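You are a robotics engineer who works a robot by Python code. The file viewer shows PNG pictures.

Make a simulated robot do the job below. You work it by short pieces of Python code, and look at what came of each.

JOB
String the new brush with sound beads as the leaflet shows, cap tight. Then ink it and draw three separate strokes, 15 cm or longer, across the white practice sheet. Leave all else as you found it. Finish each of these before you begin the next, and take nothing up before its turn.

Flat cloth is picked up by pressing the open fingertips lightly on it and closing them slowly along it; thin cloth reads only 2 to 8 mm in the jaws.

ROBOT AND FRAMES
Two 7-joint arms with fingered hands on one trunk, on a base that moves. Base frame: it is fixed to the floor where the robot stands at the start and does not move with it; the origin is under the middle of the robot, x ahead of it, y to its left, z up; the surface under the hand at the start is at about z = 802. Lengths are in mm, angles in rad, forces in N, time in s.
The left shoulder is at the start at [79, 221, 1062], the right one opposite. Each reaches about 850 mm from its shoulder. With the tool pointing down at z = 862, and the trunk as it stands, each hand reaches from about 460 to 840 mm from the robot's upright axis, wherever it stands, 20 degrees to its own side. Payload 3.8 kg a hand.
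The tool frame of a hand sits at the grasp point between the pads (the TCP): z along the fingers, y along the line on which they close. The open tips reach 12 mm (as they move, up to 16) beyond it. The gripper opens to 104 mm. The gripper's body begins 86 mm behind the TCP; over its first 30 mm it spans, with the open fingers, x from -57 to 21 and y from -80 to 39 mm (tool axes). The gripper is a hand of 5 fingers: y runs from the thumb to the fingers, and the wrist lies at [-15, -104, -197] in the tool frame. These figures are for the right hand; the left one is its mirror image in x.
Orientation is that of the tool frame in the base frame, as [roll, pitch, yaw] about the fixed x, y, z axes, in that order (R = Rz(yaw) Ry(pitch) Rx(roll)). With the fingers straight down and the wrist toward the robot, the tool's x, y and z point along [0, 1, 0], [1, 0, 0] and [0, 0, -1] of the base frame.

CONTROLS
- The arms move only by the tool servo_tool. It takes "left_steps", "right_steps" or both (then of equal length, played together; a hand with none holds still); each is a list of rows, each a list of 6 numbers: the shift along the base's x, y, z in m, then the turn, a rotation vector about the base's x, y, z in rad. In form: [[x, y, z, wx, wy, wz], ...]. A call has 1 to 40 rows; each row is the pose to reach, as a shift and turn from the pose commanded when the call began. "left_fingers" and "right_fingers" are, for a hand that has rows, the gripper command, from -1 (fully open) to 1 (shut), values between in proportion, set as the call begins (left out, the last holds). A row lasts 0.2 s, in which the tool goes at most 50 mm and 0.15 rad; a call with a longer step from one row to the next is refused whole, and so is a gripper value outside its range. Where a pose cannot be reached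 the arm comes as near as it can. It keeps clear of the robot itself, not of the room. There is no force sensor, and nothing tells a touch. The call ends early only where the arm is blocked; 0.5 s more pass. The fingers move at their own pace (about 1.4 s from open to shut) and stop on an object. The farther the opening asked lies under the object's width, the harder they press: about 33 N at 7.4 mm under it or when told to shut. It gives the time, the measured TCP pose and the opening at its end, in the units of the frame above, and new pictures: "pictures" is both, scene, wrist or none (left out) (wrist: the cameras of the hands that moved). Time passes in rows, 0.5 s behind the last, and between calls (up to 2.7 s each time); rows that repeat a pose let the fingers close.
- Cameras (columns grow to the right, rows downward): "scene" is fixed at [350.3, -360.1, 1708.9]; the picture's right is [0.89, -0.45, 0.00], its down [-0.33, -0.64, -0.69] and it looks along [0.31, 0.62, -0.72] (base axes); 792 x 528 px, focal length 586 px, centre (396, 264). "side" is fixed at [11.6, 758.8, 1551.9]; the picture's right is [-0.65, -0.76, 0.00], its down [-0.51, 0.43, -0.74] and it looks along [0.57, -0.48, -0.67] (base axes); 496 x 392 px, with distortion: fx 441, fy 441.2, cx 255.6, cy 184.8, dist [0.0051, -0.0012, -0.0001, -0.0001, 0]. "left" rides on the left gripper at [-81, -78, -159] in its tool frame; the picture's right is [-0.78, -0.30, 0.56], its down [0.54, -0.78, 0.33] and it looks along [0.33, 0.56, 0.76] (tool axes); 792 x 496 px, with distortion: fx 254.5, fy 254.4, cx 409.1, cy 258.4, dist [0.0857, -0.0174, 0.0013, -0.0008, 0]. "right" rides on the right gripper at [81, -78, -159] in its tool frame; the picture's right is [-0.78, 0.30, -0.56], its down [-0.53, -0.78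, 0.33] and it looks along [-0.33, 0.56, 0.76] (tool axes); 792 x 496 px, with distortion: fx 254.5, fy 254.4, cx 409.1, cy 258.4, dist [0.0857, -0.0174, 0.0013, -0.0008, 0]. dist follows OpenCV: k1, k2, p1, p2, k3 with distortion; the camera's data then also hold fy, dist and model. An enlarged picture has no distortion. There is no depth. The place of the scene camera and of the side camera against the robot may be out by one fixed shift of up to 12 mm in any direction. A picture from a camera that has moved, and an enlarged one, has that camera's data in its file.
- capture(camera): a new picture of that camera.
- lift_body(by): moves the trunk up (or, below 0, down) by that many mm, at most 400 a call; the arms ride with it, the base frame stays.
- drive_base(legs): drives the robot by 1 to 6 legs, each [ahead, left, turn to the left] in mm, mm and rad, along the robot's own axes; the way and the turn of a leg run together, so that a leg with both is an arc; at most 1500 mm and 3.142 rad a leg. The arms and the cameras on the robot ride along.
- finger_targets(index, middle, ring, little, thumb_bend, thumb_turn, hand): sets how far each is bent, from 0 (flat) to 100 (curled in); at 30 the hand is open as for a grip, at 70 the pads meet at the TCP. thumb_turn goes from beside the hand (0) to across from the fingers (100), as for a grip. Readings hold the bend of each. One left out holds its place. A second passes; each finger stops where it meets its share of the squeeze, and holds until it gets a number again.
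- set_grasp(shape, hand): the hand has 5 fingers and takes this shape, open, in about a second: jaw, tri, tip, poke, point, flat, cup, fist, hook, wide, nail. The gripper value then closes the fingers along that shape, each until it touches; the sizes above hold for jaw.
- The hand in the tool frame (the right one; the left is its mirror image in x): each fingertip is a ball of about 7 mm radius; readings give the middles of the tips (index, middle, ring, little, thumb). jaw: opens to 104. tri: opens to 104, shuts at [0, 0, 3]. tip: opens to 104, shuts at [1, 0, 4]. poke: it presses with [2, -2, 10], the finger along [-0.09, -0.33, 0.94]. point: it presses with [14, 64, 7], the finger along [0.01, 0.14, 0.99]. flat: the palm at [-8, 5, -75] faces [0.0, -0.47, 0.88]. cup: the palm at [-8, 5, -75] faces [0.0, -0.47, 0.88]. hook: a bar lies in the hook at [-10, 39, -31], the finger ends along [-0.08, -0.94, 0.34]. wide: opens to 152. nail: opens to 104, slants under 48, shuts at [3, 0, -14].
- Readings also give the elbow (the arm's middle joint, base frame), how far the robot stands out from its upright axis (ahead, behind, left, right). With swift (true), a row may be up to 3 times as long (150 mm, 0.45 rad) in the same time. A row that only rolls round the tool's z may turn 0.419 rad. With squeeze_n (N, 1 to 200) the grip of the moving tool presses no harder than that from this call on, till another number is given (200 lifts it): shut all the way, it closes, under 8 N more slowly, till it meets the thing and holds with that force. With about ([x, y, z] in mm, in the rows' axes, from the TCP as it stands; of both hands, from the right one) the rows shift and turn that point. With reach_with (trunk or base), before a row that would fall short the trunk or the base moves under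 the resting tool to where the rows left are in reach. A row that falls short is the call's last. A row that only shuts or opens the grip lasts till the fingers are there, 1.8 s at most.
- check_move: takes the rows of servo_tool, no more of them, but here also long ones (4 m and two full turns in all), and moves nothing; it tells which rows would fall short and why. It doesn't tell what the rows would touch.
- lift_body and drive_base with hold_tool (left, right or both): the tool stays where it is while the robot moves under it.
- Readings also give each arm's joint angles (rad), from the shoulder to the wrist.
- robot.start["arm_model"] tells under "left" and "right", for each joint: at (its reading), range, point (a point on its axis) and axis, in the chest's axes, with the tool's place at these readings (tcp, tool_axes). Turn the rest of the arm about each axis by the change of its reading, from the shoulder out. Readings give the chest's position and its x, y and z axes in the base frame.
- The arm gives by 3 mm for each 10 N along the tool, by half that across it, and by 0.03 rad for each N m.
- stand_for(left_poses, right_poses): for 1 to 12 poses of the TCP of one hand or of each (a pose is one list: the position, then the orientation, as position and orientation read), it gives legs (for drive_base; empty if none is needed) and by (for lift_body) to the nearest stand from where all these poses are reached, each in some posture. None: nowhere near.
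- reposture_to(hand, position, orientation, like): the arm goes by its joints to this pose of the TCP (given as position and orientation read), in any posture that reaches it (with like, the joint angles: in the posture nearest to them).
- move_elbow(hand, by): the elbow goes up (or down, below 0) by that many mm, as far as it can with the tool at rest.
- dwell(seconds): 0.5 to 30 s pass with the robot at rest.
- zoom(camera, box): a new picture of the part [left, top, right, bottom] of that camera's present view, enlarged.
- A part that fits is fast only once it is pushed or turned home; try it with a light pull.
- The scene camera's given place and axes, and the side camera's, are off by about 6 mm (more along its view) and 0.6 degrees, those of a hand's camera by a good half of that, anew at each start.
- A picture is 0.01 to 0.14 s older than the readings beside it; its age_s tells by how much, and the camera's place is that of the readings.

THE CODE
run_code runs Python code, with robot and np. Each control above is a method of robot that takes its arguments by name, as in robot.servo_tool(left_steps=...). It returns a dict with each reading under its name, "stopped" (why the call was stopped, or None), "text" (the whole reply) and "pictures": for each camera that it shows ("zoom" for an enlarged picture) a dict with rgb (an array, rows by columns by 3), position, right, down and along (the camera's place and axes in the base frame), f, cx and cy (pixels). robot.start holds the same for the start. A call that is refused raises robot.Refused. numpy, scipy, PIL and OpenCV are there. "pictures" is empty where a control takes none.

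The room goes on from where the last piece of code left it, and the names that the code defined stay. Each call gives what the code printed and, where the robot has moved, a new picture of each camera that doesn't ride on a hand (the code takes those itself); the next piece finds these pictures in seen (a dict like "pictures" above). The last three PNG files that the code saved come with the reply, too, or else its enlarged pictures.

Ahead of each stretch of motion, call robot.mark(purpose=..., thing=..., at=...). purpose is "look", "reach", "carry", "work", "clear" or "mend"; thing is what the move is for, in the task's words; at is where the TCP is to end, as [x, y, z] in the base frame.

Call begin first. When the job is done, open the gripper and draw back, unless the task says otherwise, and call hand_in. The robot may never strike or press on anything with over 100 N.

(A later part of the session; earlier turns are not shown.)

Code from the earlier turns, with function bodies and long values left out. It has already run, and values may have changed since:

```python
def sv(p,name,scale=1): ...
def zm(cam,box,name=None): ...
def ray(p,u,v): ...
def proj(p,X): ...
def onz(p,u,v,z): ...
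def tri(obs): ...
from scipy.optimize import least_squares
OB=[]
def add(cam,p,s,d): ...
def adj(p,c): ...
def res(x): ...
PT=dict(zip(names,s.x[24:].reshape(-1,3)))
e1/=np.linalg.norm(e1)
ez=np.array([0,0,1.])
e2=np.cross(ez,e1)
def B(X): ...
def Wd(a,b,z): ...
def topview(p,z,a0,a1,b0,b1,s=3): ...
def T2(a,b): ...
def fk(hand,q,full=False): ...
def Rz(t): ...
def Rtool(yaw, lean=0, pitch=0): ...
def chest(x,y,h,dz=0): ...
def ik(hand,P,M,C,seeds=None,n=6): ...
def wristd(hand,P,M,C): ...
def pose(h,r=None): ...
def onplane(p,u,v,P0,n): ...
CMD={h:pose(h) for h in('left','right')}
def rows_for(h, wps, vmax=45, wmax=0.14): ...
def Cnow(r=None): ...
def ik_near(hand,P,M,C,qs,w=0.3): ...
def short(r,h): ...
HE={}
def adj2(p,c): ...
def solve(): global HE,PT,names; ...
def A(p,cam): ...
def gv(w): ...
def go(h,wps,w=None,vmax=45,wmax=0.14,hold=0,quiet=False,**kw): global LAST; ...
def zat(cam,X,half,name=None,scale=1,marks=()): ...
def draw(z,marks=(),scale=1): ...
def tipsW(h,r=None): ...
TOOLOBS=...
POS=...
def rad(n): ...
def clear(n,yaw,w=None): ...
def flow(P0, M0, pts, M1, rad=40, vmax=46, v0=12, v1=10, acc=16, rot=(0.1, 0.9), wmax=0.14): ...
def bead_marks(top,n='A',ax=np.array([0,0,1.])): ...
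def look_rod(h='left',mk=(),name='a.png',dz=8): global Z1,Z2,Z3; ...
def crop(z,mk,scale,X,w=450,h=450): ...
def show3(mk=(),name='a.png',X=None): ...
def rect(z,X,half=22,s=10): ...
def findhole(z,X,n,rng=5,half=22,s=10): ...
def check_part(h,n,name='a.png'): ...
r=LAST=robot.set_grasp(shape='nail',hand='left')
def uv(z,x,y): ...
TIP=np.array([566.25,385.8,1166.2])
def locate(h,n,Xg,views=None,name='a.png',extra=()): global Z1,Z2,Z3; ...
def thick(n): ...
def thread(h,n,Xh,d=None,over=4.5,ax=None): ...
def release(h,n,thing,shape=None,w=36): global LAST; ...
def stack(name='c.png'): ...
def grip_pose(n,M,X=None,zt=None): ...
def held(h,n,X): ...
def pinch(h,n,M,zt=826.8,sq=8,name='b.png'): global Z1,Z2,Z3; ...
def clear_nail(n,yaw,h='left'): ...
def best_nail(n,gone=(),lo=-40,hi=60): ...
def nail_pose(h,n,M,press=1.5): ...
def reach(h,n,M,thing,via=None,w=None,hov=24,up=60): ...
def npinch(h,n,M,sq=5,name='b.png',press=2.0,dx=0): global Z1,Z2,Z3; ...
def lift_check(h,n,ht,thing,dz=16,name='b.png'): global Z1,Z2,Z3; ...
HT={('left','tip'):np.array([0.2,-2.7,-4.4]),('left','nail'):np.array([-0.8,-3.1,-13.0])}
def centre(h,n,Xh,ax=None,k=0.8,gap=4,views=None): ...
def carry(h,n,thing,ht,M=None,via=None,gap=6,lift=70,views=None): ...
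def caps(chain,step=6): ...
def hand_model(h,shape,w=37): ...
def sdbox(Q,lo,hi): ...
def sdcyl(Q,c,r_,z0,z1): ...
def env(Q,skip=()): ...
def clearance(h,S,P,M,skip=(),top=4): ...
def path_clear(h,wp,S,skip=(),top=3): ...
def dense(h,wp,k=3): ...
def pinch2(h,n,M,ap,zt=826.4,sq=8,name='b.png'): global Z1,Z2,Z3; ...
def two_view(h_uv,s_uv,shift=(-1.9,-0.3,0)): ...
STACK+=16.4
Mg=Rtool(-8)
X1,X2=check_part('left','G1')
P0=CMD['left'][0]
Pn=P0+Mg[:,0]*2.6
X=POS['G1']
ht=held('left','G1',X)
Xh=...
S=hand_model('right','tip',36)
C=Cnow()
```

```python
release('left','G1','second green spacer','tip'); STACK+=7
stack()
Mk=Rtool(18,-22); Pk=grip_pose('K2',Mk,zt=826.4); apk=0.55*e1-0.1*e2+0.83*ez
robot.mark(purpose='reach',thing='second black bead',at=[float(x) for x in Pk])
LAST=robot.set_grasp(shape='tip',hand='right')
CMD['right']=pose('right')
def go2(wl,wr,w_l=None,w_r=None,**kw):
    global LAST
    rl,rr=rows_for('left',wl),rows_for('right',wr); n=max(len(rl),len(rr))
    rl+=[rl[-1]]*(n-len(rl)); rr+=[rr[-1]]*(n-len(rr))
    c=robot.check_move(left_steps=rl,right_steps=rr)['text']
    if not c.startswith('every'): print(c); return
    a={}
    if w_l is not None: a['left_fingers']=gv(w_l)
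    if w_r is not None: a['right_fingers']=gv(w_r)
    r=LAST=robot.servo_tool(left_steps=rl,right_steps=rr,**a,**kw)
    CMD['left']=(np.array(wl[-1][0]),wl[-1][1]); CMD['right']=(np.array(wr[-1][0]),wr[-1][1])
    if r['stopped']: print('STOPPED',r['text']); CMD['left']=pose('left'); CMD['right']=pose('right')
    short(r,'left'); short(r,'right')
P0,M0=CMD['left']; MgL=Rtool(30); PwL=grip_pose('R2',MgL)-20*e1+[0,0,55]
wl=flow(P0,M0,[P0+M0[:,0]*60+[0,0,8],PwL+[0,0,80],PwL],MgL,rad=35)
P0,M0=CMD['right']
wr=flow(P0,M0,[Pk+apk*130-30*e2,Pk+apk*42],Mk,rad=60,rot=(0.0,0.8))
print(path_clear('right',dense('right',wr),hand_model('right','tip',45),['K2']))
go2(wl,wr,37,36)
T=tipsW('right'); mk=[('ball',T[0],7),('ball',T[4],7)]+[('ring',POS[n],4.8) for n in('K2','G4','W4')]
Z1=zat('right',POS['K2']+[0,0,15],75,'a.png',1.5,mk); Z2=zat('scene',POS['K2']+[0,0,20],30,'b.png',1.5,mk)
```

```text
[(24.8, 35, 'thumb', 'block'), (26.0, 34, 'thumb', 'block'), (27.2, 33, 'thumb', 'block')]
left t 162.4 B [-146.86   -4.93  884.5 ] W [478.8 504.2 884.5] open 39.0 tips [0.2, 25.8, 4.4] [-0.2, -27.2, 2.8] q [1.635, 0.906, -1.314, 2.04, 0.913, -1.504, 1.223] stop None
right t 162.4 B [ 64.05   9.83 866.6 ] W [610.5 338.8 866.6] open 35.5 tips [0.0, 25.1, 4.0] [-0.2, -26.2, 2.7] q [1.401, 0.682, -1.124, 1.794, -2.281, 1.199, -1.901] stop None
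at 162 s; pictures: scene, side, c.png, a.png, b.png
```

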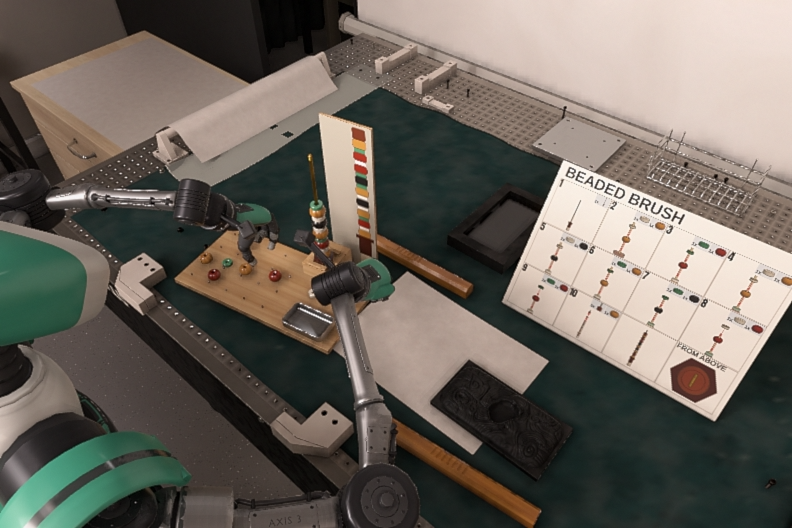

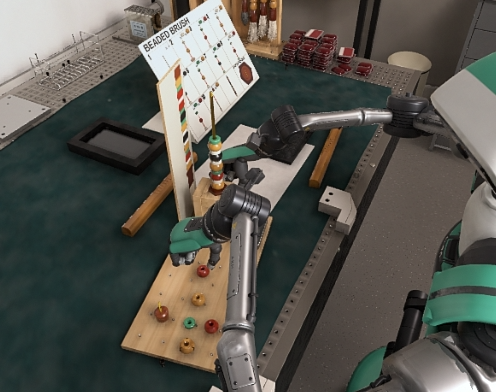

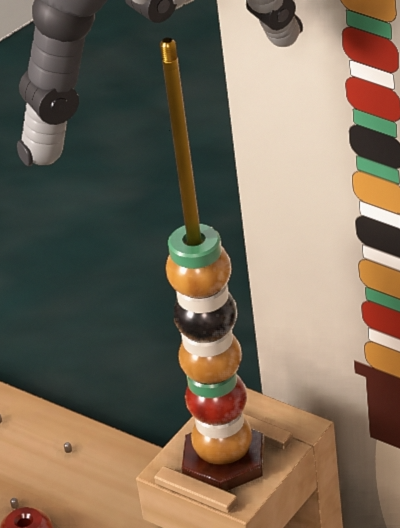

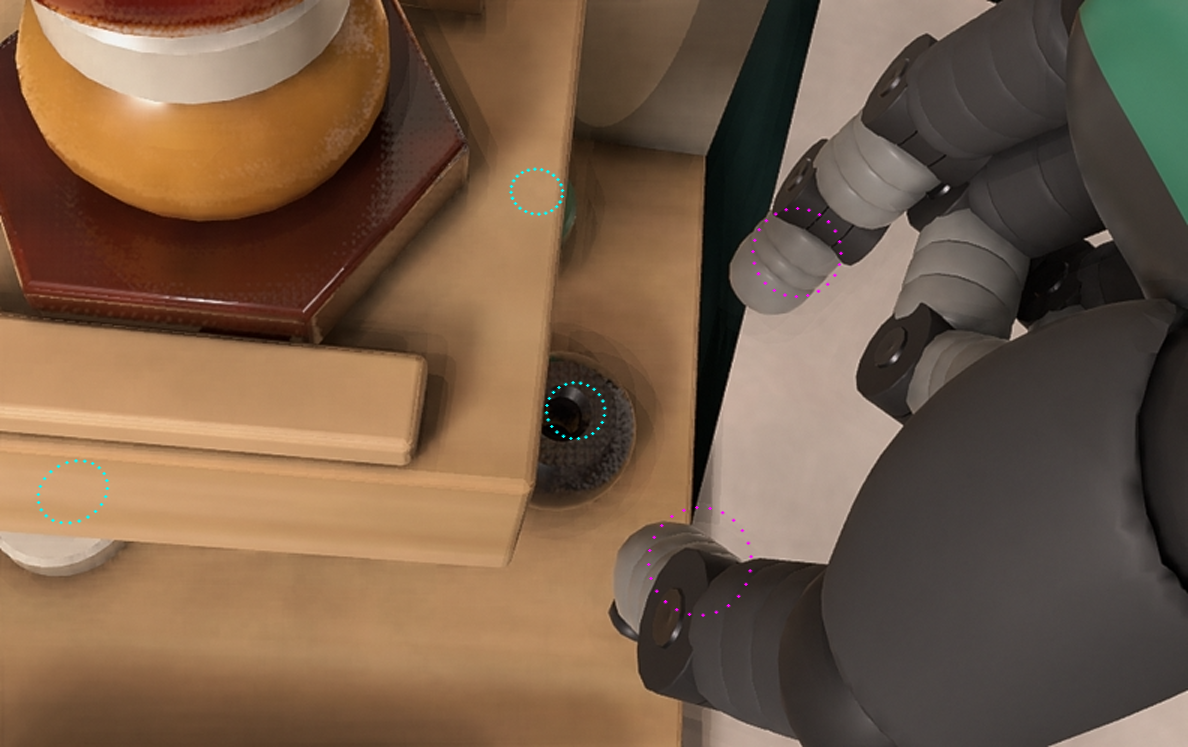

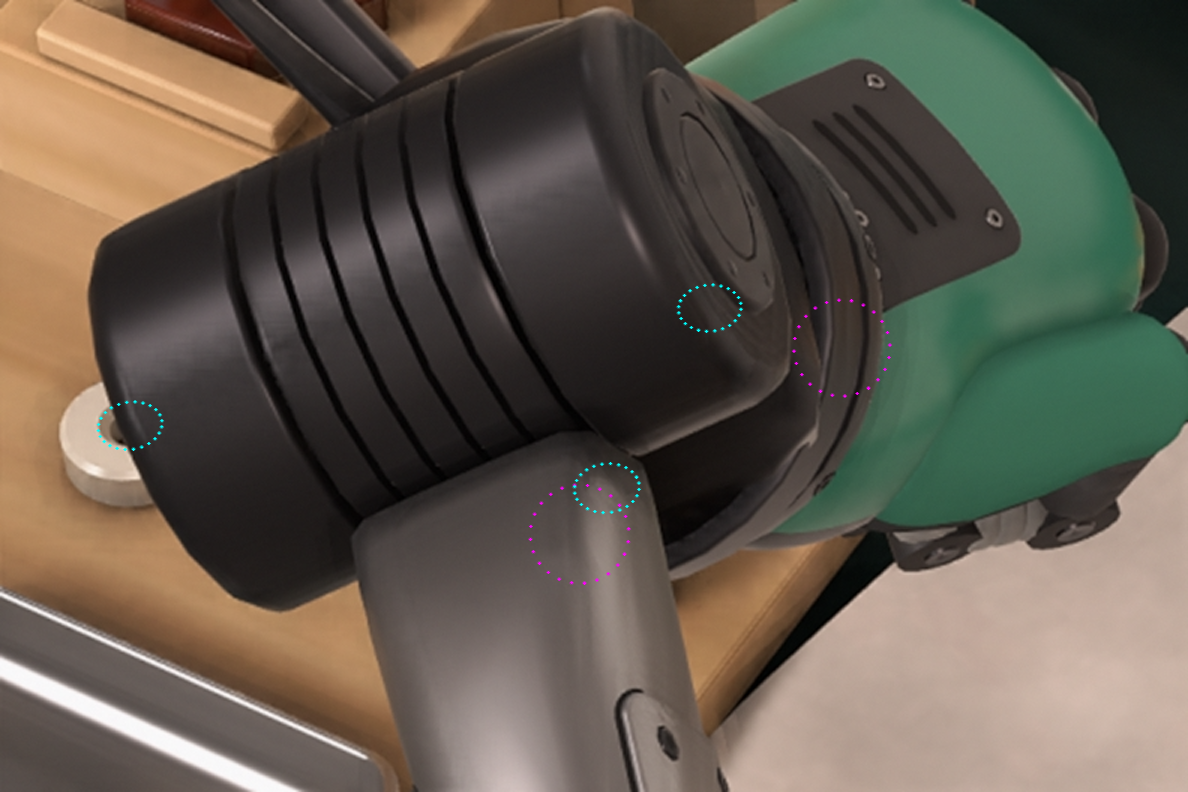

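```python
P,M=pose('right')
TOOLOBS+=[('right',Z1,774/1.5,268/1.5,P+M@np.array([0.3,23.8,3.5])),('right',Z1,668/1.5,575/1.5,P+M@np.array([0.3,-26.5,3.0]))]*2
add('right',Z1,1.5,dict(K2=(567,410),cardRb=(706,155),hNR=(531,486),hNRb=(507,567)))
HE0=dict(HE); PT0=dict(PT)
# fit only the right camera's mount against the known points
obsR=[(o[2],o[3],o[4],PT[o[0]]) for o in OB if o[1]=='right' and o[0] in PT and o[0] not in('shFR','shNR','G4')]+[(o[1],o[2],o[3],o[4]) for o in TOOLOBS if o[0]=='right']
def fr(c):
    r_=[]
    for p,u,v,X in obsR:
        o,d=ray(adj2(p,c),u,v); r_+=list(np.cross(X-o,d)/0.8)
    return np.r_[r_,c[:3]/3,c[3:]/0.005]
s=least_squares(fr,HE['right'],loss='soft_l1'); HE['right']=s.x; print(s.x[:3],np.degrees(s.x[3:]),np.linalg.norm(s.fun[:-6].reshape(-1,3),axis=1)*0.8)
mk=[('ball',P+M@np.array([0.3,23.8,3.5]),7),('ball',P+M@np.array([0.3,-26.5,3.0]),7),('ring',POS['K2'],4.8),('ring',POS['G4'],10.6),('ring',POS['W4']-[0,0,6],10.6)]
sv(draw(Z1,mk,1.5),'a.png')
print(B(onz(A(Z1,'right'),567/1.5,410/1.5,834.8)),B(POS['K2']))
```

```text
[-0.7  -2.85  0.61] [-0.33  0.15 -0.47] [0.25 0.27 0.78 0.82 0.59 1.6  0.48 0.92 0.44 0.64 1.22 0.64 1.22]
[ 40.7   15.93 834.8 ] [ 39.51  14.77 834.79]
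at 162 s; pictures: a.png
```

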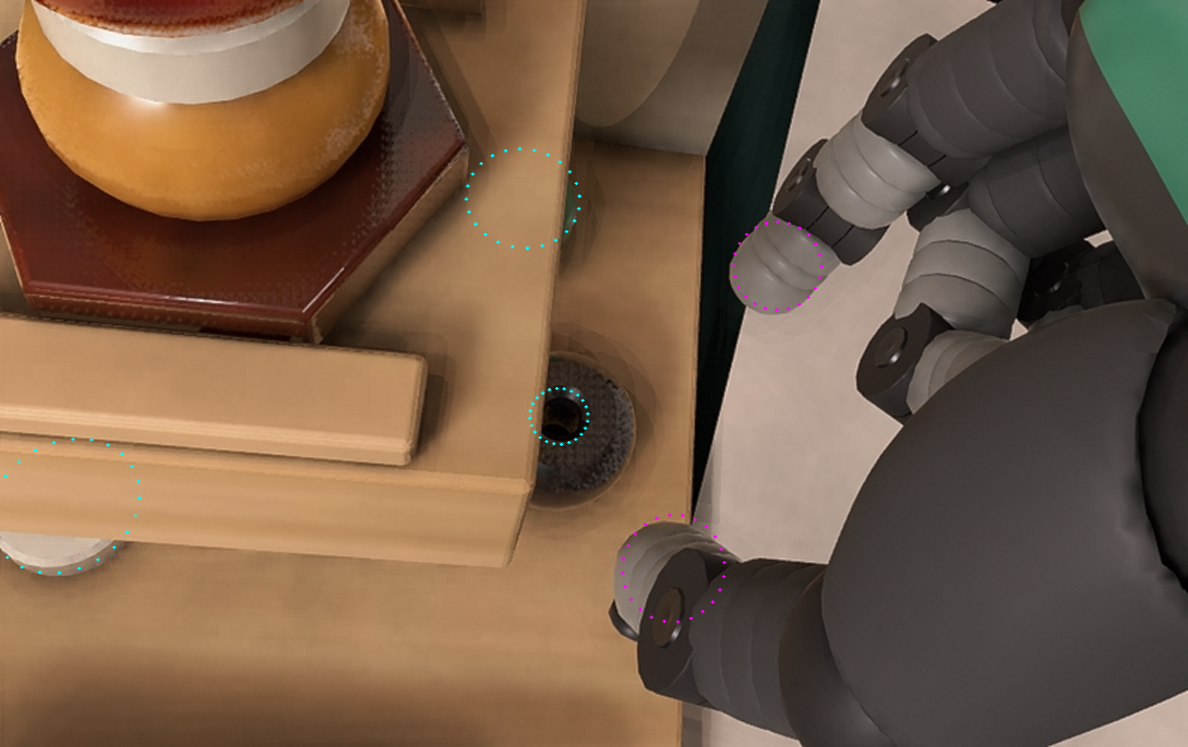

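```python
POS['K2']=Wd(40.4,15.6,834.8)
Pg=grip_pose('K2',Mk,zt=826.0)
go('right',[(Pg+apk*24,Mk,20),(Pg+apk*11,Mk,14),(Pg+apk*3,Mk,9),(Pg,Mk,5)])
print(pose('right')[0]-Pg)
X=POS['K2']
Z1=zat('right',X,50,'a.png',1.2,[('ring',X,4.8),('ring',X-[0,0,8.2],13.1)]); Z4=zat('left',X,35,'b.png',1.2,[('ring',X,4.8),('ring',X-[0,0,8.2],13.1)])
```

```text
right t 163.4 B [ 41.41  17.15 830.5 ] W [603.7 361.6 830.5] open 35.5 tips [0.0, 25.1, 4.0] [-0.2, -26.2, 2.7] q [1.36, 0.62, -1.173, 1.747, -2.367, 1.154, -1.859] stop None
[0.52 0.91 1.44]
at 163 s; pictures: scene, side, a.png, b.png
```

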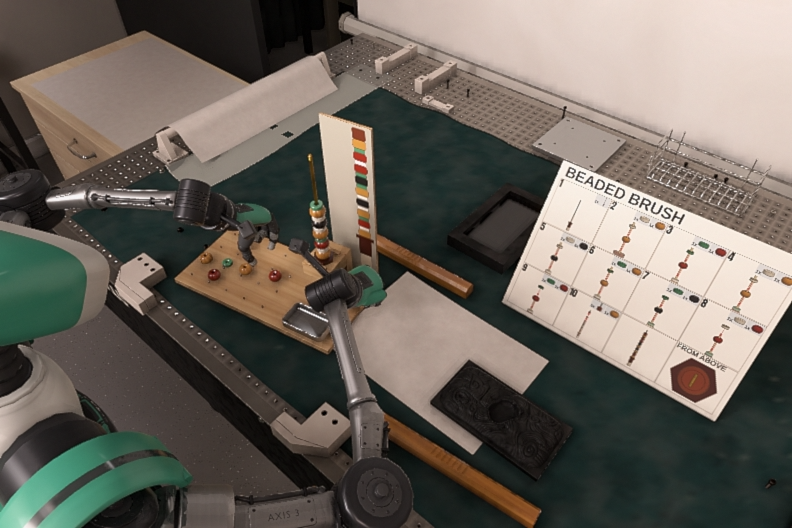

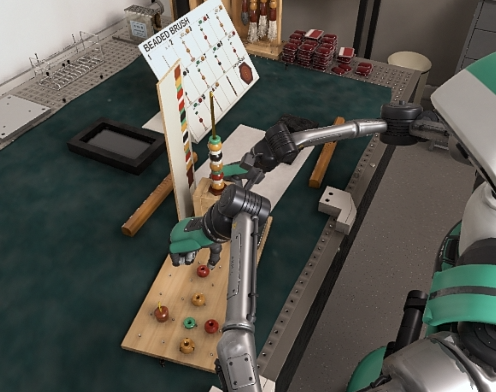

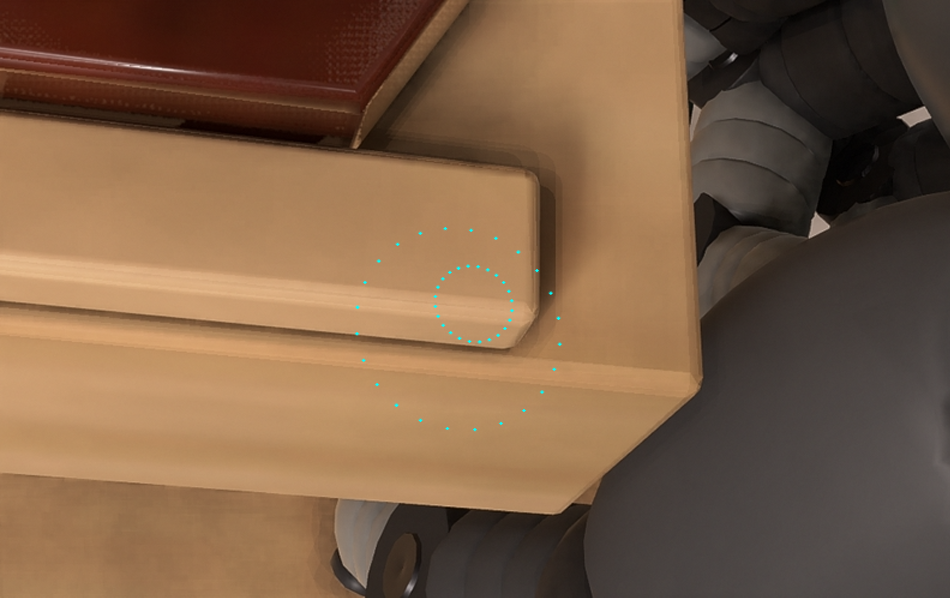

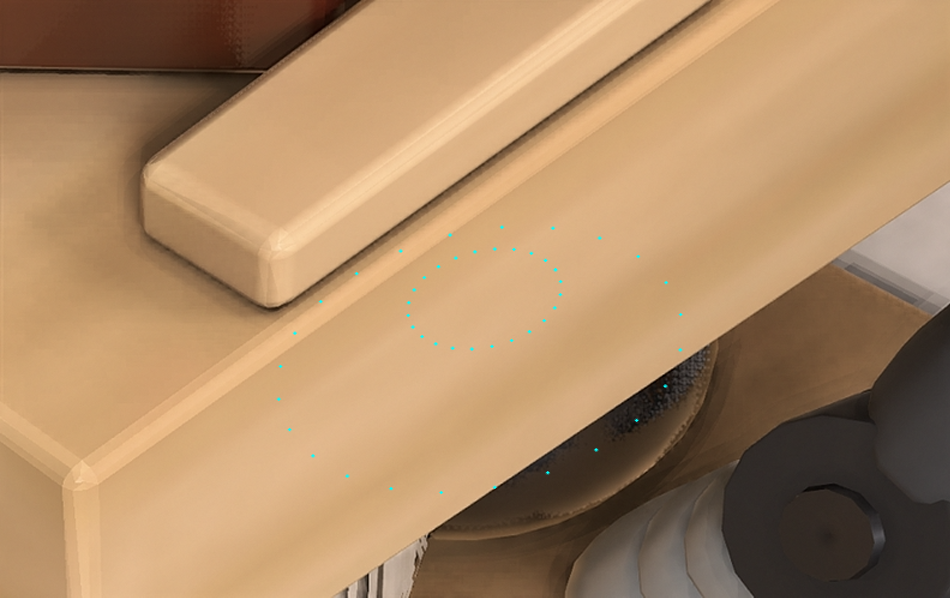

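```python
Pg=Pg+[-0.3,-0.5,-1.0]
go('right',[(Pg,Mk)],w=0,squeeze_n=8,hold=4)
Pm,Mm=pose('right'); ht=Mm.T@(POS['K2']-Pm); print(ht)
if 21<LAST['right_opening']<26.5:
    robot.mark(purpose='carry',thing='second black bead onto the rod',at=[float(x) for x in TIP])
    go('right',[(Pg+[0,0,5],Mk,5),(Pg+apk*16+[0,0,3],Mk,14),(Pg+apk*34+8*e1,Mk,22),(Pg+apk*44+12*e1,Mk,16)])
    P,M=pose('right'); X=P+M@ht
    Z1=zat('right',X,42); Z2=zat('left',X,42); Z3=zat('side',X,30); show3(bead_marks(X)[:2],'a.png',X); print(held('right','K2',X))
```

```text
right t 165.3 B [ 43.18  14.96 828.9 ] W [602.9 358.9 828.9] open 22.7 tips [0.2, 17.6, 3.9] [-0.7, -20.5, 3.1] q [1.356, 0.627, -1.173, 1.754, -2.367, 1.152, -1.857] stop None
[ 4.86 -0.16 -4.39]
right t 166.8 B [ 77.35  12.57 864.8 ] W [620.3 329.4 864.8] open 22.2 tips [0.2, 17.6, 3.9] [-0.7, -20.5, 3.1] q [1.398, 0.71, -1.121, 1.784, -2.26, 1.175, -1.93] stop None
in tool [ 2.82 -4.1  -5.22] 1.36
[ 2.82 -4.1  -5.22]
at 167 s; pictures: scene, side, a.png
```

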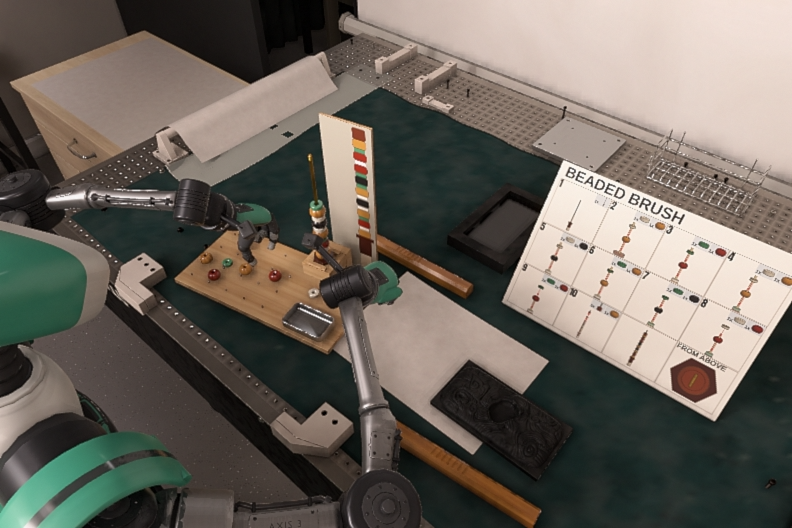

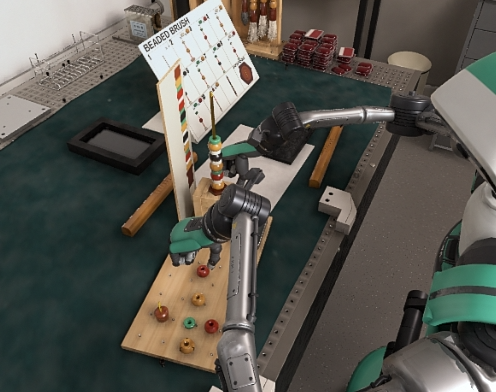

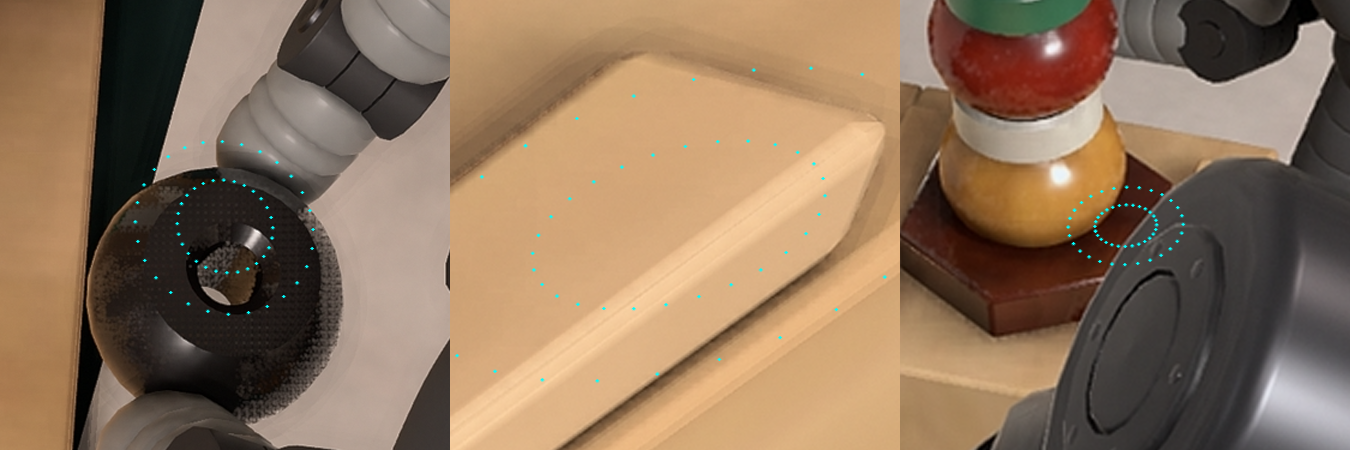

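```python
Mr=Rtool(25,-22); P0,M0=CMD['right']
htr=np.array([2.8,-4.1,-4.6])
Xh,ax=carry('right','K2','second black bead onto the rod',htr,M=Mr,via=[P0+[0,0,90]+8*e1-15*e2],gap=9,views=[0,2])
```

```text
right t 169.6 B [   1.83    3.72 1186.8 ] W [ 570.2  386.6 1186.8] open 22.4 tips [0.2, 17.6, 3.9] [1.2, -20.7, 3.2] q [2.056, 0.318, -0.96, 1.304, -1.874, 1.625, -2.121] stop None
hole-tip [ 1.07  0.6  23.35] [0.28, 0.28] all [ 1.24  1.31 25.78] [1.15, 3.27, 2.32] tool [ 2.   -2.69 -2.16] axis [-0.07  0.    1.  ] arm err [-0.13 -0.14  0.51]
at 170 s; pictures: scene, side, a.png
```

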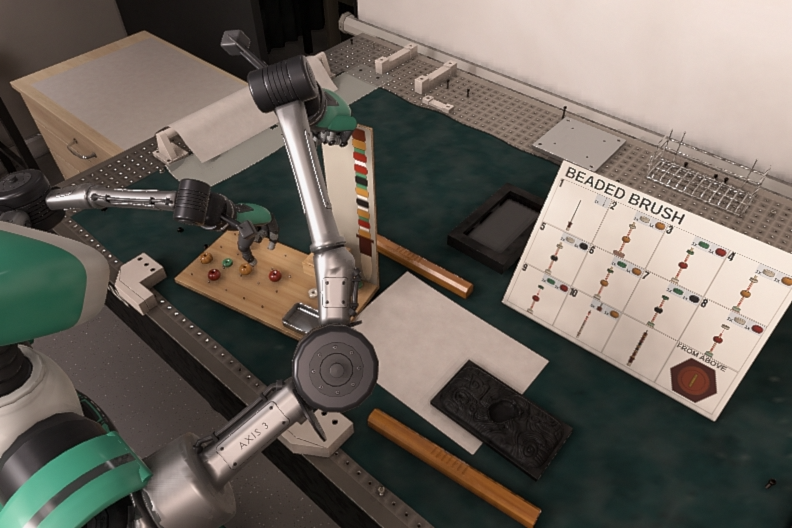

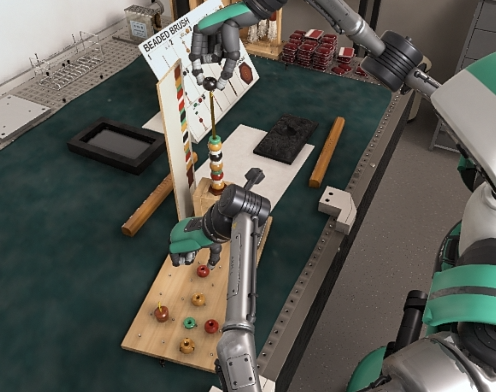

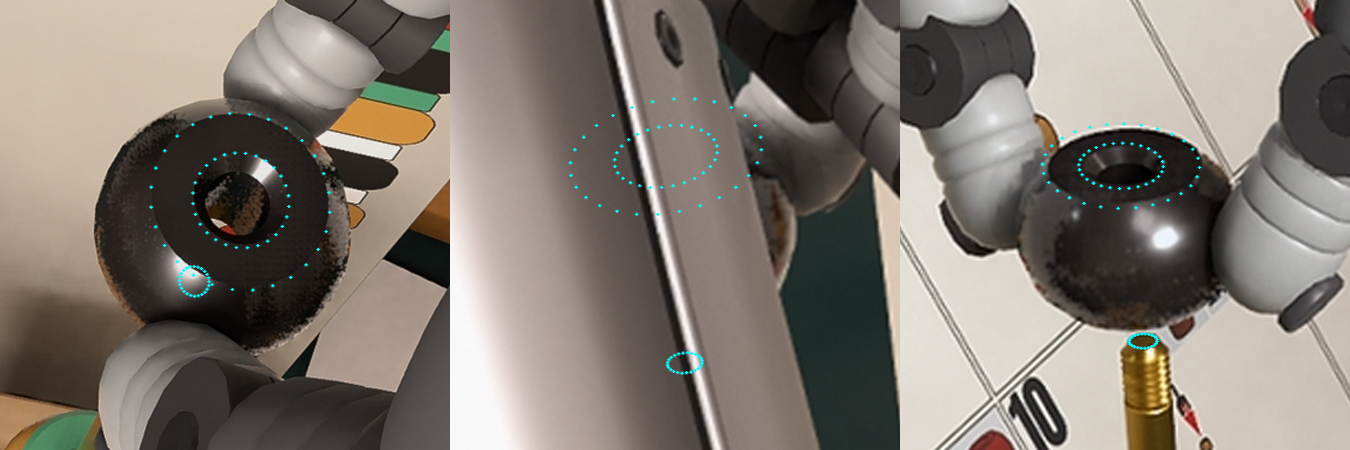

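```python
P0,M=CMD['right']; d=np.array([-0.1,-1.3,0])
go('right',[(P0+d+[0,0,-3],M,10),(P0+d+[0,0,-12],M,3),(P0+d+[0,0,-27],M,5)])
look_rod('right',dz=0)
```

```text
right t 171.4 B [   3.39    2.64 1159.2 ] W [ 570.2  384.7 1159.2] open 22.4 tips [0.2, 17.6, 3.9] [1.2, -20.7, 3.2] q [1.997, 0.356, -0.974, 1.389, -1.888, 1.595, -2.089] stop None
at 171 s; pictures: scene, side, a.png
```

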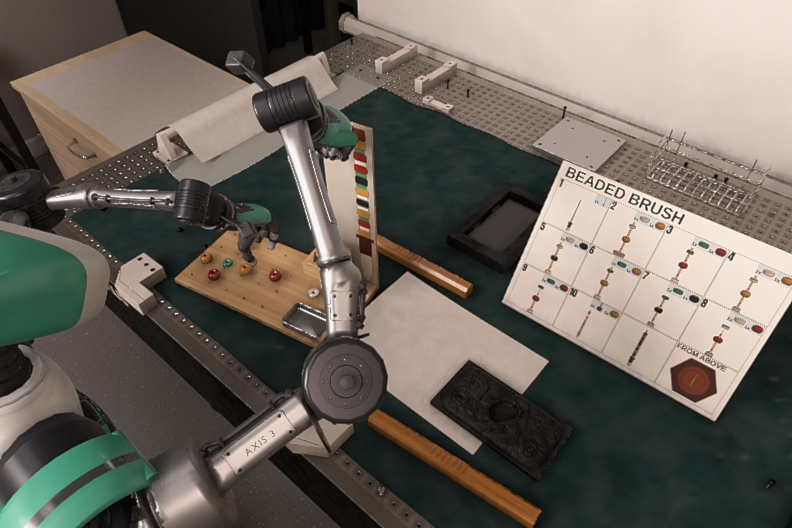

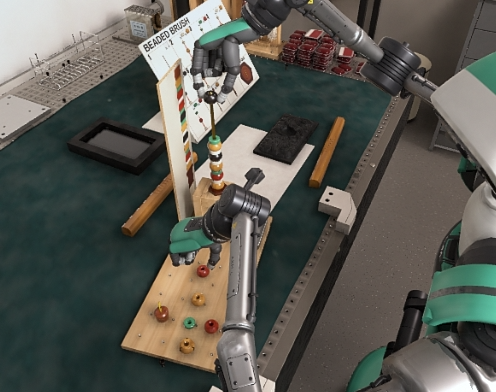

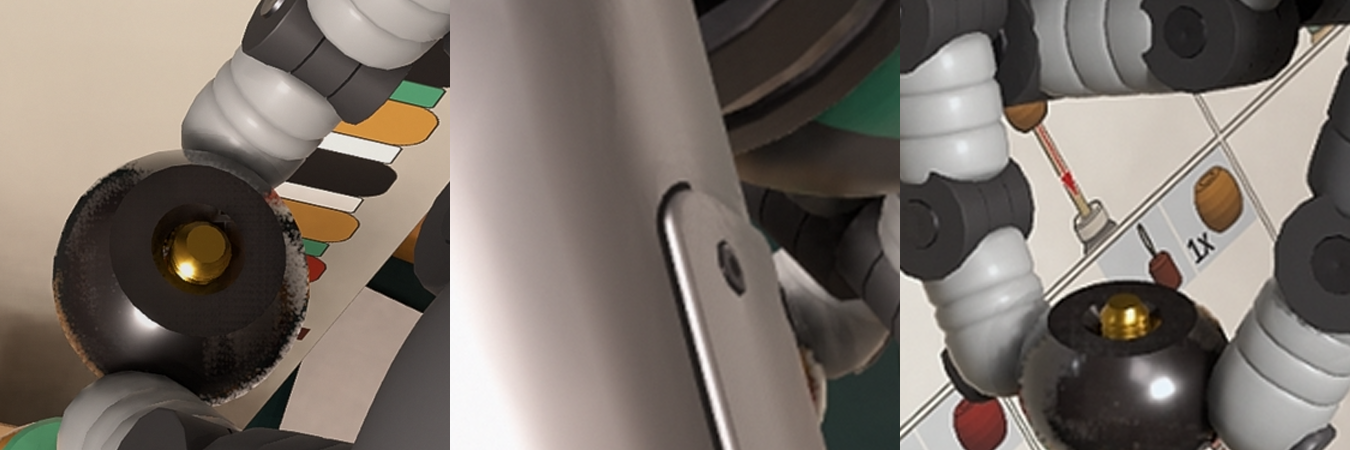

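```python
Xr=onz(*uv(Z1,206,243),TIP[2]); print('right cam sees tip off by',Xr-TIP)
release('right','K2','second black bead','nail'); STACK+=16.4
short(LAST,'right')
zm('side',[185,70,250,215],'c.png')
def open_model(h):
    S=hand_model(h,'tip',37); sg=-1 if h=='right' else 1
    S['thumb']=np.array(caps([((0,-59.5,2),7.5),((0,-55,-21),9.5),((0,-46,-46),13),((0,-39,-66),18),((0,-32,-84),15)]))
    S['index']=np.array(caps([((0,57.6,1.8),7.3),((0,53,-12),8.5),((-sg*1,45,-35),9.5),((-sg*4,30,-72),12)]))
    return S
So=open_model('right'); IT=np.array([0,57.6,1.8]); C=Cnow()
def drag_pose(ab,M,z=830.6): return Wd(ab[0],ab[1],z)-M@IT
for yaw in (30,40,50,60):
  for lean in (-20,-30,-38):
    for pitch in (-8,-16):
        M=Rtool(yaw,lean,pitch); cs=[clearance('right',So,drag_pose(ab,M),M,['G4'],1)[0] for ab in [(29.2,59.8),(52,58),(54,35),(54,14)]]
        Pd=drag_pose((29.2,59.8),M); q,e,mg=ik('right',Pd,M,C,seeds=[np.array([1.4,.65,-1.15,1.75,-2.3,1.15,-1.9])])
        print(yaw,lean,pitch,min(cs),cs[0],'thumb z',round((Pd+M@[0,-59.5,2])[2]),'cam',B(Pd+M@[81,-78,-159]).round(),round(e,1),round(mg.min(),2))
```

```text
right cam sees tip off by [1.58 1.18 0.  ]
right t 172.3 B [   3.34    2.56 1159.4 ] W [ 570.1  384.7 1159.4] open 98.4 tips [-0.5, 57.6, 3.0] [0.2, -57.9, 2.4] q [1.998, 0.356, -0.974, 1.389, -1.888, 1.595, -2.089] stop None
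30 -20 -8 (2.0, 'thumb', 'block') (2.0, 'thumb', 'block') thumb z 846 cam [   5.  -51. 1026.] 0.0 0.88
30 -20 -16 (-7.4, 'cam', 'stack') (-7.4, 'cam', 'stack') thumb z 861 cam [  12.  -25. 1039.] 0.0 0.7
30 -30 -8 (2.0, 'thumb', 'tray') (2.0, 'thumb', 'tray') thumb z 845 cam [  39.  -53. 1025.] 0.0 0.78
30 -30 -16 (5.9, 'index', 'post') (5.9, 'index', 'post') thumb z 858 cam [  48.  -28. 1037.] 0.0 0.61
30 -38 -8 (0.8, 'thumb', 'tray') (0.8, 'thumb', 'tray') thumb z 843 cam [  66.  -55. 1021.] 0.0 0.7
30 -38 -16 (6.0, 'index', 'post') (6.0, 'index', 'post') thumb z 856 cam [  77.  -30. 1032.] 0.0 0.51
40 -20 -8 (3.3, 'thumb', 'tray') (3.3, 'thumb', 'tray') thumb z 846 cam [  25.  -53. 1026.] 0.0 0.56
40 -20 -16 (2.3, 'cam', 'stack') (2.3, 'cam', 'stack') thumb z 861 cam [  27.  -27. 1039.] 0.0 0.41
40 -30 -8 (2.6, 'thumb', 'tray') (2.6, 'thumb', 'tray') thumb z 845 cam [  59.  -50. 1025.] 0.0 0.44
40 -30 -16 (6.5, 'index', 'post') (6.5, 'index', 'post') thumb z 858 cam [  63.  -23. 1037.] 0.0 0.31
40 -38 -8 (2.2, 'thumb', 'tray') (2.2, 'thumb', 'tray') thumb z 843 cam [  85.  -47. 1021.] 0.0 0.34
40 -38 -16 (6.8, 'index', 'post') (6.8, 'index', 'post') thumb z 856 cam [  92.  -21. 1032.] 0.0 0.23
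50 -20 -8 (5.2, 'index', 'post') (5.2, 'index', 'post') thumb z 846 cam [  44.  -52. 1026.] 0.0 0.24
50 -20 -16 (3.0, 'curl', 'card') (3.0, 'curl', 'card') thumb z 861 cam [  42.  -26. 1039.] 0.0 0.14
50 -30 -8 (6.2, 'index', 'post') (6.2, 'index', 'post') thumb z 845 cam [  77.  -43. 1025.] 0.0 0.13
50 -30 -16 (2.9, 'index', 'card') (2.9, 'index', 'card') thumb z 858 cam [  77.  -16. 1037.] 0.0 0.04
50 -38 -8 (6.6, 'index', 'post') (6.6, 'index', 'post') thumb z 843 cam [ 103.  -36. 1021.] 0.0 0.05
50 -38 -16 (2.0, 'index', 'card') (2.0, 'index', 'card') thumb z 856 cam [ 105.   -9. 1032.] 3.9 0.0
60 -20 -8 (6.1, 'index', 'post') (6.1, 'index', 'post') thumb z 846 cam [  64.  -48. 1026.] 5.9 0.0
60 -20 -16 (-3.4, 'curl', 'card') (-3.4, 'curl', 'card') thumb z 861 cam [  57.  -22. 1039.] 14.6 0.0
60 -30 -8 (6.8, 'index', 'post') (6.8, 'index', 'post') thumb z 845 cam [  94.  -33. 1025.] 17.6 0.0
60 -30 -16 (-3.3, 'index', 'card') (-3.3, 'index', 'card') thumb z 858 cam [  90.   -7. 1037.] 27.2 0.0
60 -38 -8 (4.4, 'index', 'card') (4.4, 'index', 'card') thumb z 843 cam [ 119.  -22. 1021.] 25.7 0.0
60 -38 -16 (-4.6, 'index', 'card') (-4.6, 'index', 'card') thumb z 856 cam [ 115.    6. 1032.] 36.2 0.0
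at 172 s; pictures: scene, side, c.png
```

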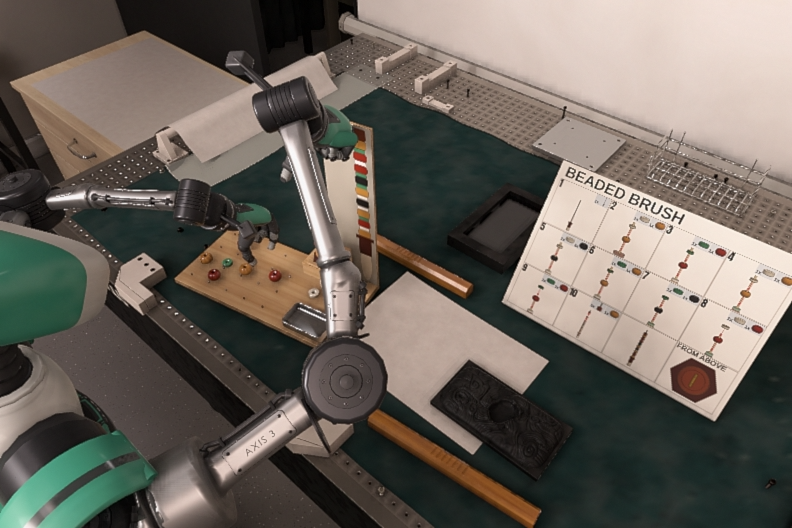

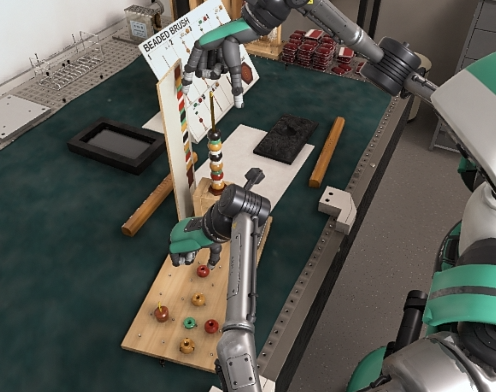

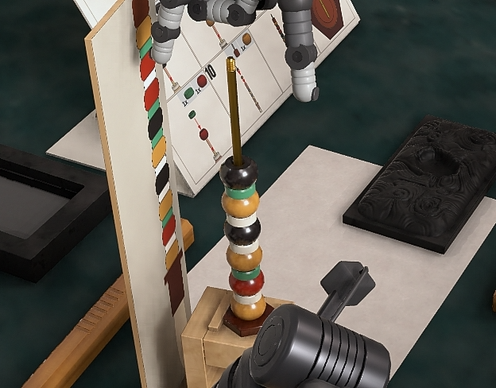

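```python
Md=Rtool(37,-30,-14); Pd=drag_pose((29.2,59.8),Md)
P0,M0=CMD['right']; Phv=Pd+[0,0,13]+7*e1
wr=flow(P0,M0,[P0+75*e1-22*e2+[0,0,5],Pd+55*e1-12*e2+[0,0,90],Phv],Md,rad=40,rot=(0.12,0.75),v1=6)
print(len(wr),path_clear('right',dense('right',wr),So,['G4']))
c=robot.check_move(right_steps=rows_for('right',wr+[(Pd,Md)]))['text']; print(c[:100])
if c.startswith('every') and path_clear('right',dense('right',wr),So,['G4'])[0][0]>6:
    robot.mark(purpose='reach',thing='third green spacer',at=[float(x) for x in Pd])
    go('right',wr)
    P,M=pose('right'); X=POS['G4']
    Z1=zat('right',X+[0,0,5],35,'a.png',1.5,[('ball',P+M@IT,7),('ring',X,4.8),('ring',X,9.7)])
    Z2=zat('scene',X+[0,0,5],25,'b.png',1,[('ball',P+M@IT,7),('ring',X,4.8),('ring',X,9.7)])
```

```text
12 [(8.1, 35, 'index', 'post'), (8.3, 34, 'index', 'post'), (8.5, 33, 'index', 'post')]
every row is in reach
right fingertips at the last pose, as now bent (base frame): [[631.0, 397.0, 8
right t 175.2 B [ 44.85   5.2  858.1 ] W [595.8 352.  858.1] open 98.3 tips [0.2, 58.8, 2.6] [0.4, -59.7, 1.0] q [1.374, 0.539, -0.988, 1.414, -1.744, 1.234, -2.597] stop None
at 175 s; pictures: scene, side, a.png, b.png
```

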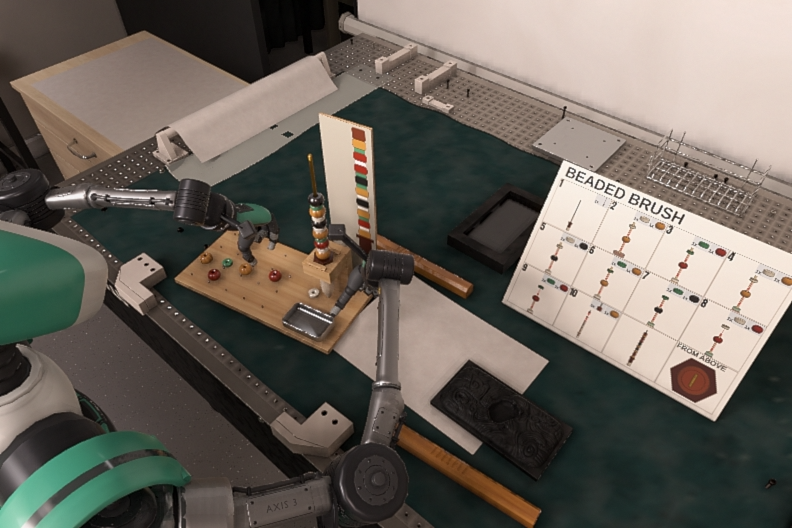

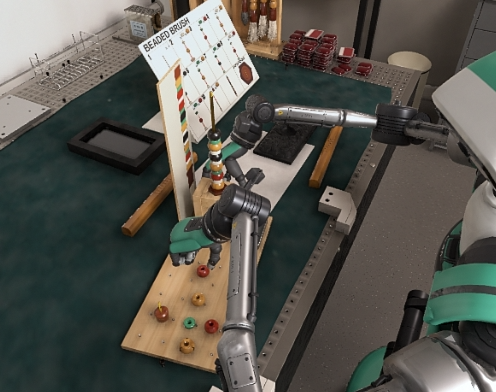

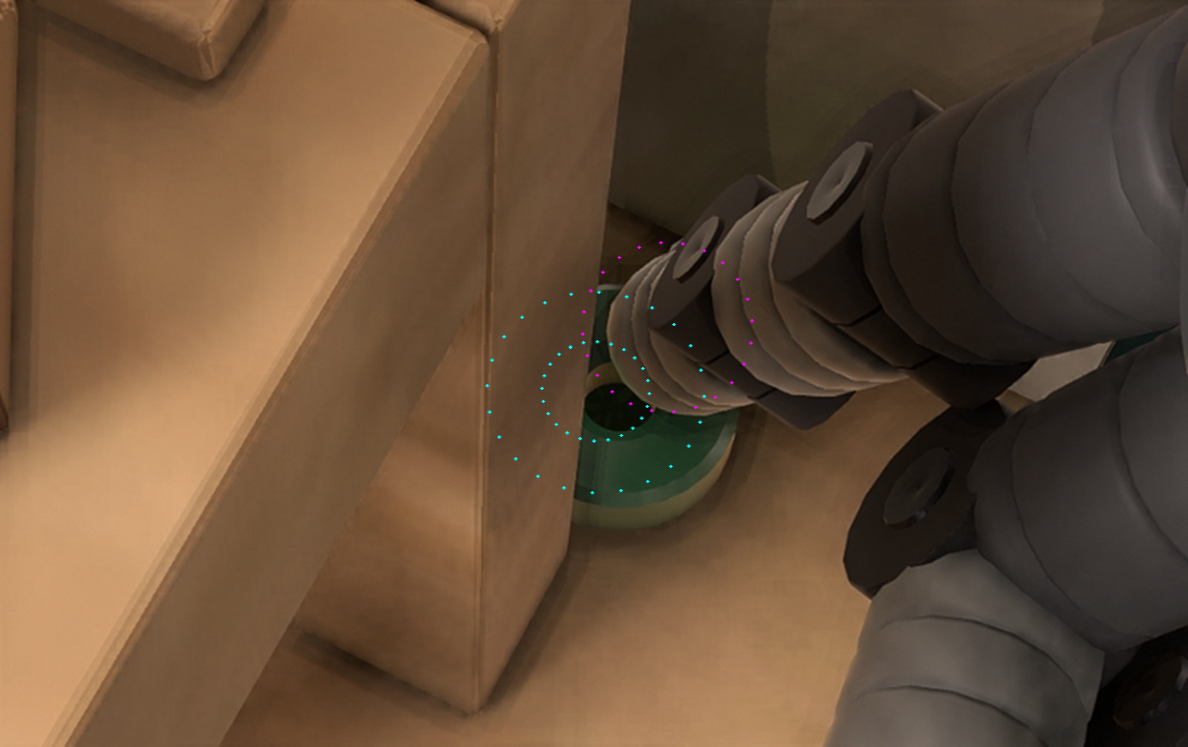

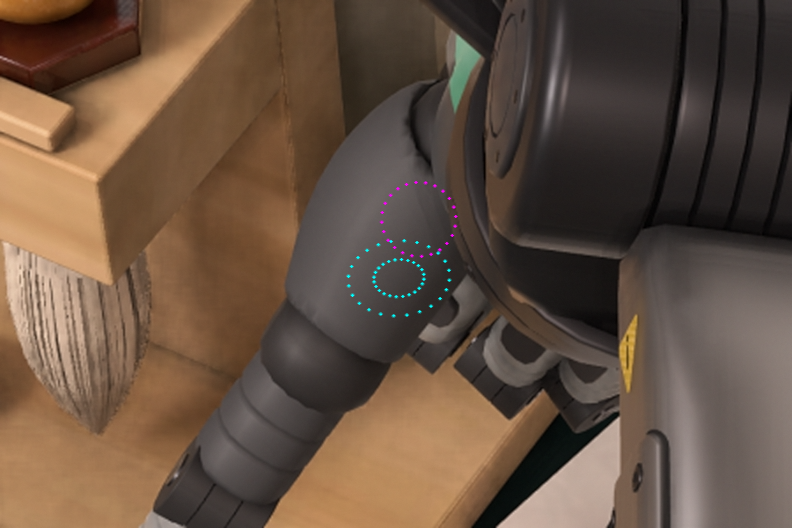

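```python
Pd=drag_pose((29.4,59.8),Md,828.8)
go('right',[(Pd+[0,0,7]+1.5*e1,Md,10),(Pd,Md,3.5)]); print(pose('right')[0]-Pd)
P,M=pose('right'); X=POS['G4']
Z1=zat('right',X+[0,0,5],35,'a.png',1,[('ball',P+M@IT,7)])
robot.mark(purpose='work',thing='third green spacer, slid out from behind the post',at=[float(x) for x in drag_pose((53,14),Md)])
go('right',[(drag_pose((46,59),Md,828.8),Md,5)]); print(pose('right')[0]-CMD['right'][0])
P,M=pose('right')
Z1=zat('right',Wd(46,59,830),35,'b.png',1,[('ball',P+M@IT,7)])
```

```text
right t 176.3 B [ 39.33   5.47 844.8 ] W [592.9 356.7 844.8] open 98.3 tips [1.6, 59.1, 1.8] [0.4, -59.7, 1.0] q [1.351, 0.536, -1.0, 1.421, -1.763, 1.204, -2.592] stop None
[0.44 0.66 2.42]
right t 177.6 B [ 55.23   4.24 845.6 ] W [600.9 342.9 845.6] open 91.5 tips [-0.6, 59.2, 2.0] [0.4, -59.7, 1.0] q [1.34, 0.569, -0.984, 1.424, -1.742, 1.201, -2.628] stop None
[-0.31  0.99  3.22]
at 179 s; pictures: scene, side, a.png, b.png
```

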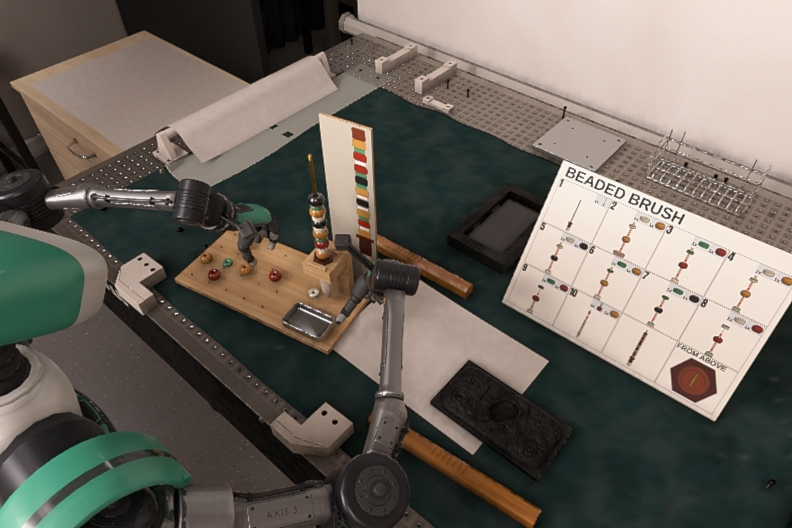

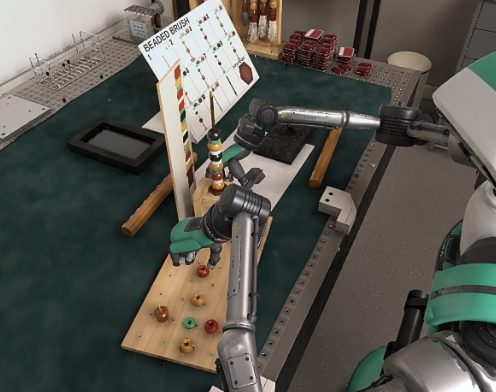

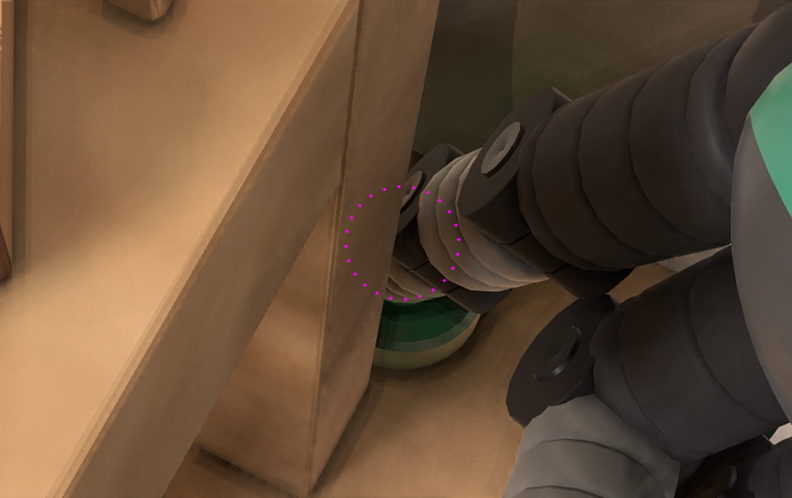

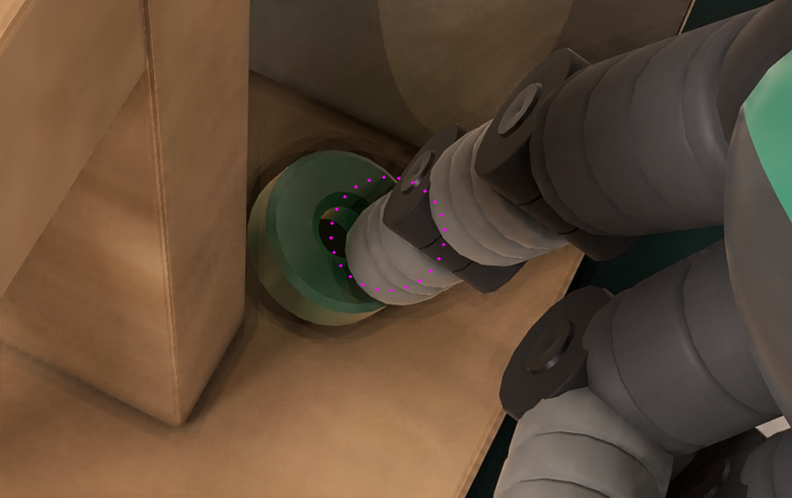

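```python
robot.mark(purpose='mend',thing='third green spacer',at=[float(x) for x in CMD['right'][0]+[0,0,16]])
P0=CMD['right'][0]
go('right',[(P0+[0,0,8],Md,2.7),(P0+[0,0,15],Md,7)])
P,M=pose('right')
Z1=zat('right',Wd(40,59,826),35,'a.png',1.5,[('ball',P+M@IT,7)])
hx,im,sc=findhole(Z1,Wd(40,60,825.45),'G',rng=8); print(B(hx),sc); sv(im,'b.png')
```

```text
right t 180.7 B [ 55.21   4.38 855.7 ] W [601.  343.  855.7] open 97.2 tips [-0.7, 57.7, 2.7] [0.4, -59.7, 1.0] q [1.367, 0.564, -0.983, 1.421, -1.731, 1.236, -2.613] stop None
[ 41.4   66.9  825.45] 0.93
at 182 s; pictures: scene, side, a.png, b.png
```

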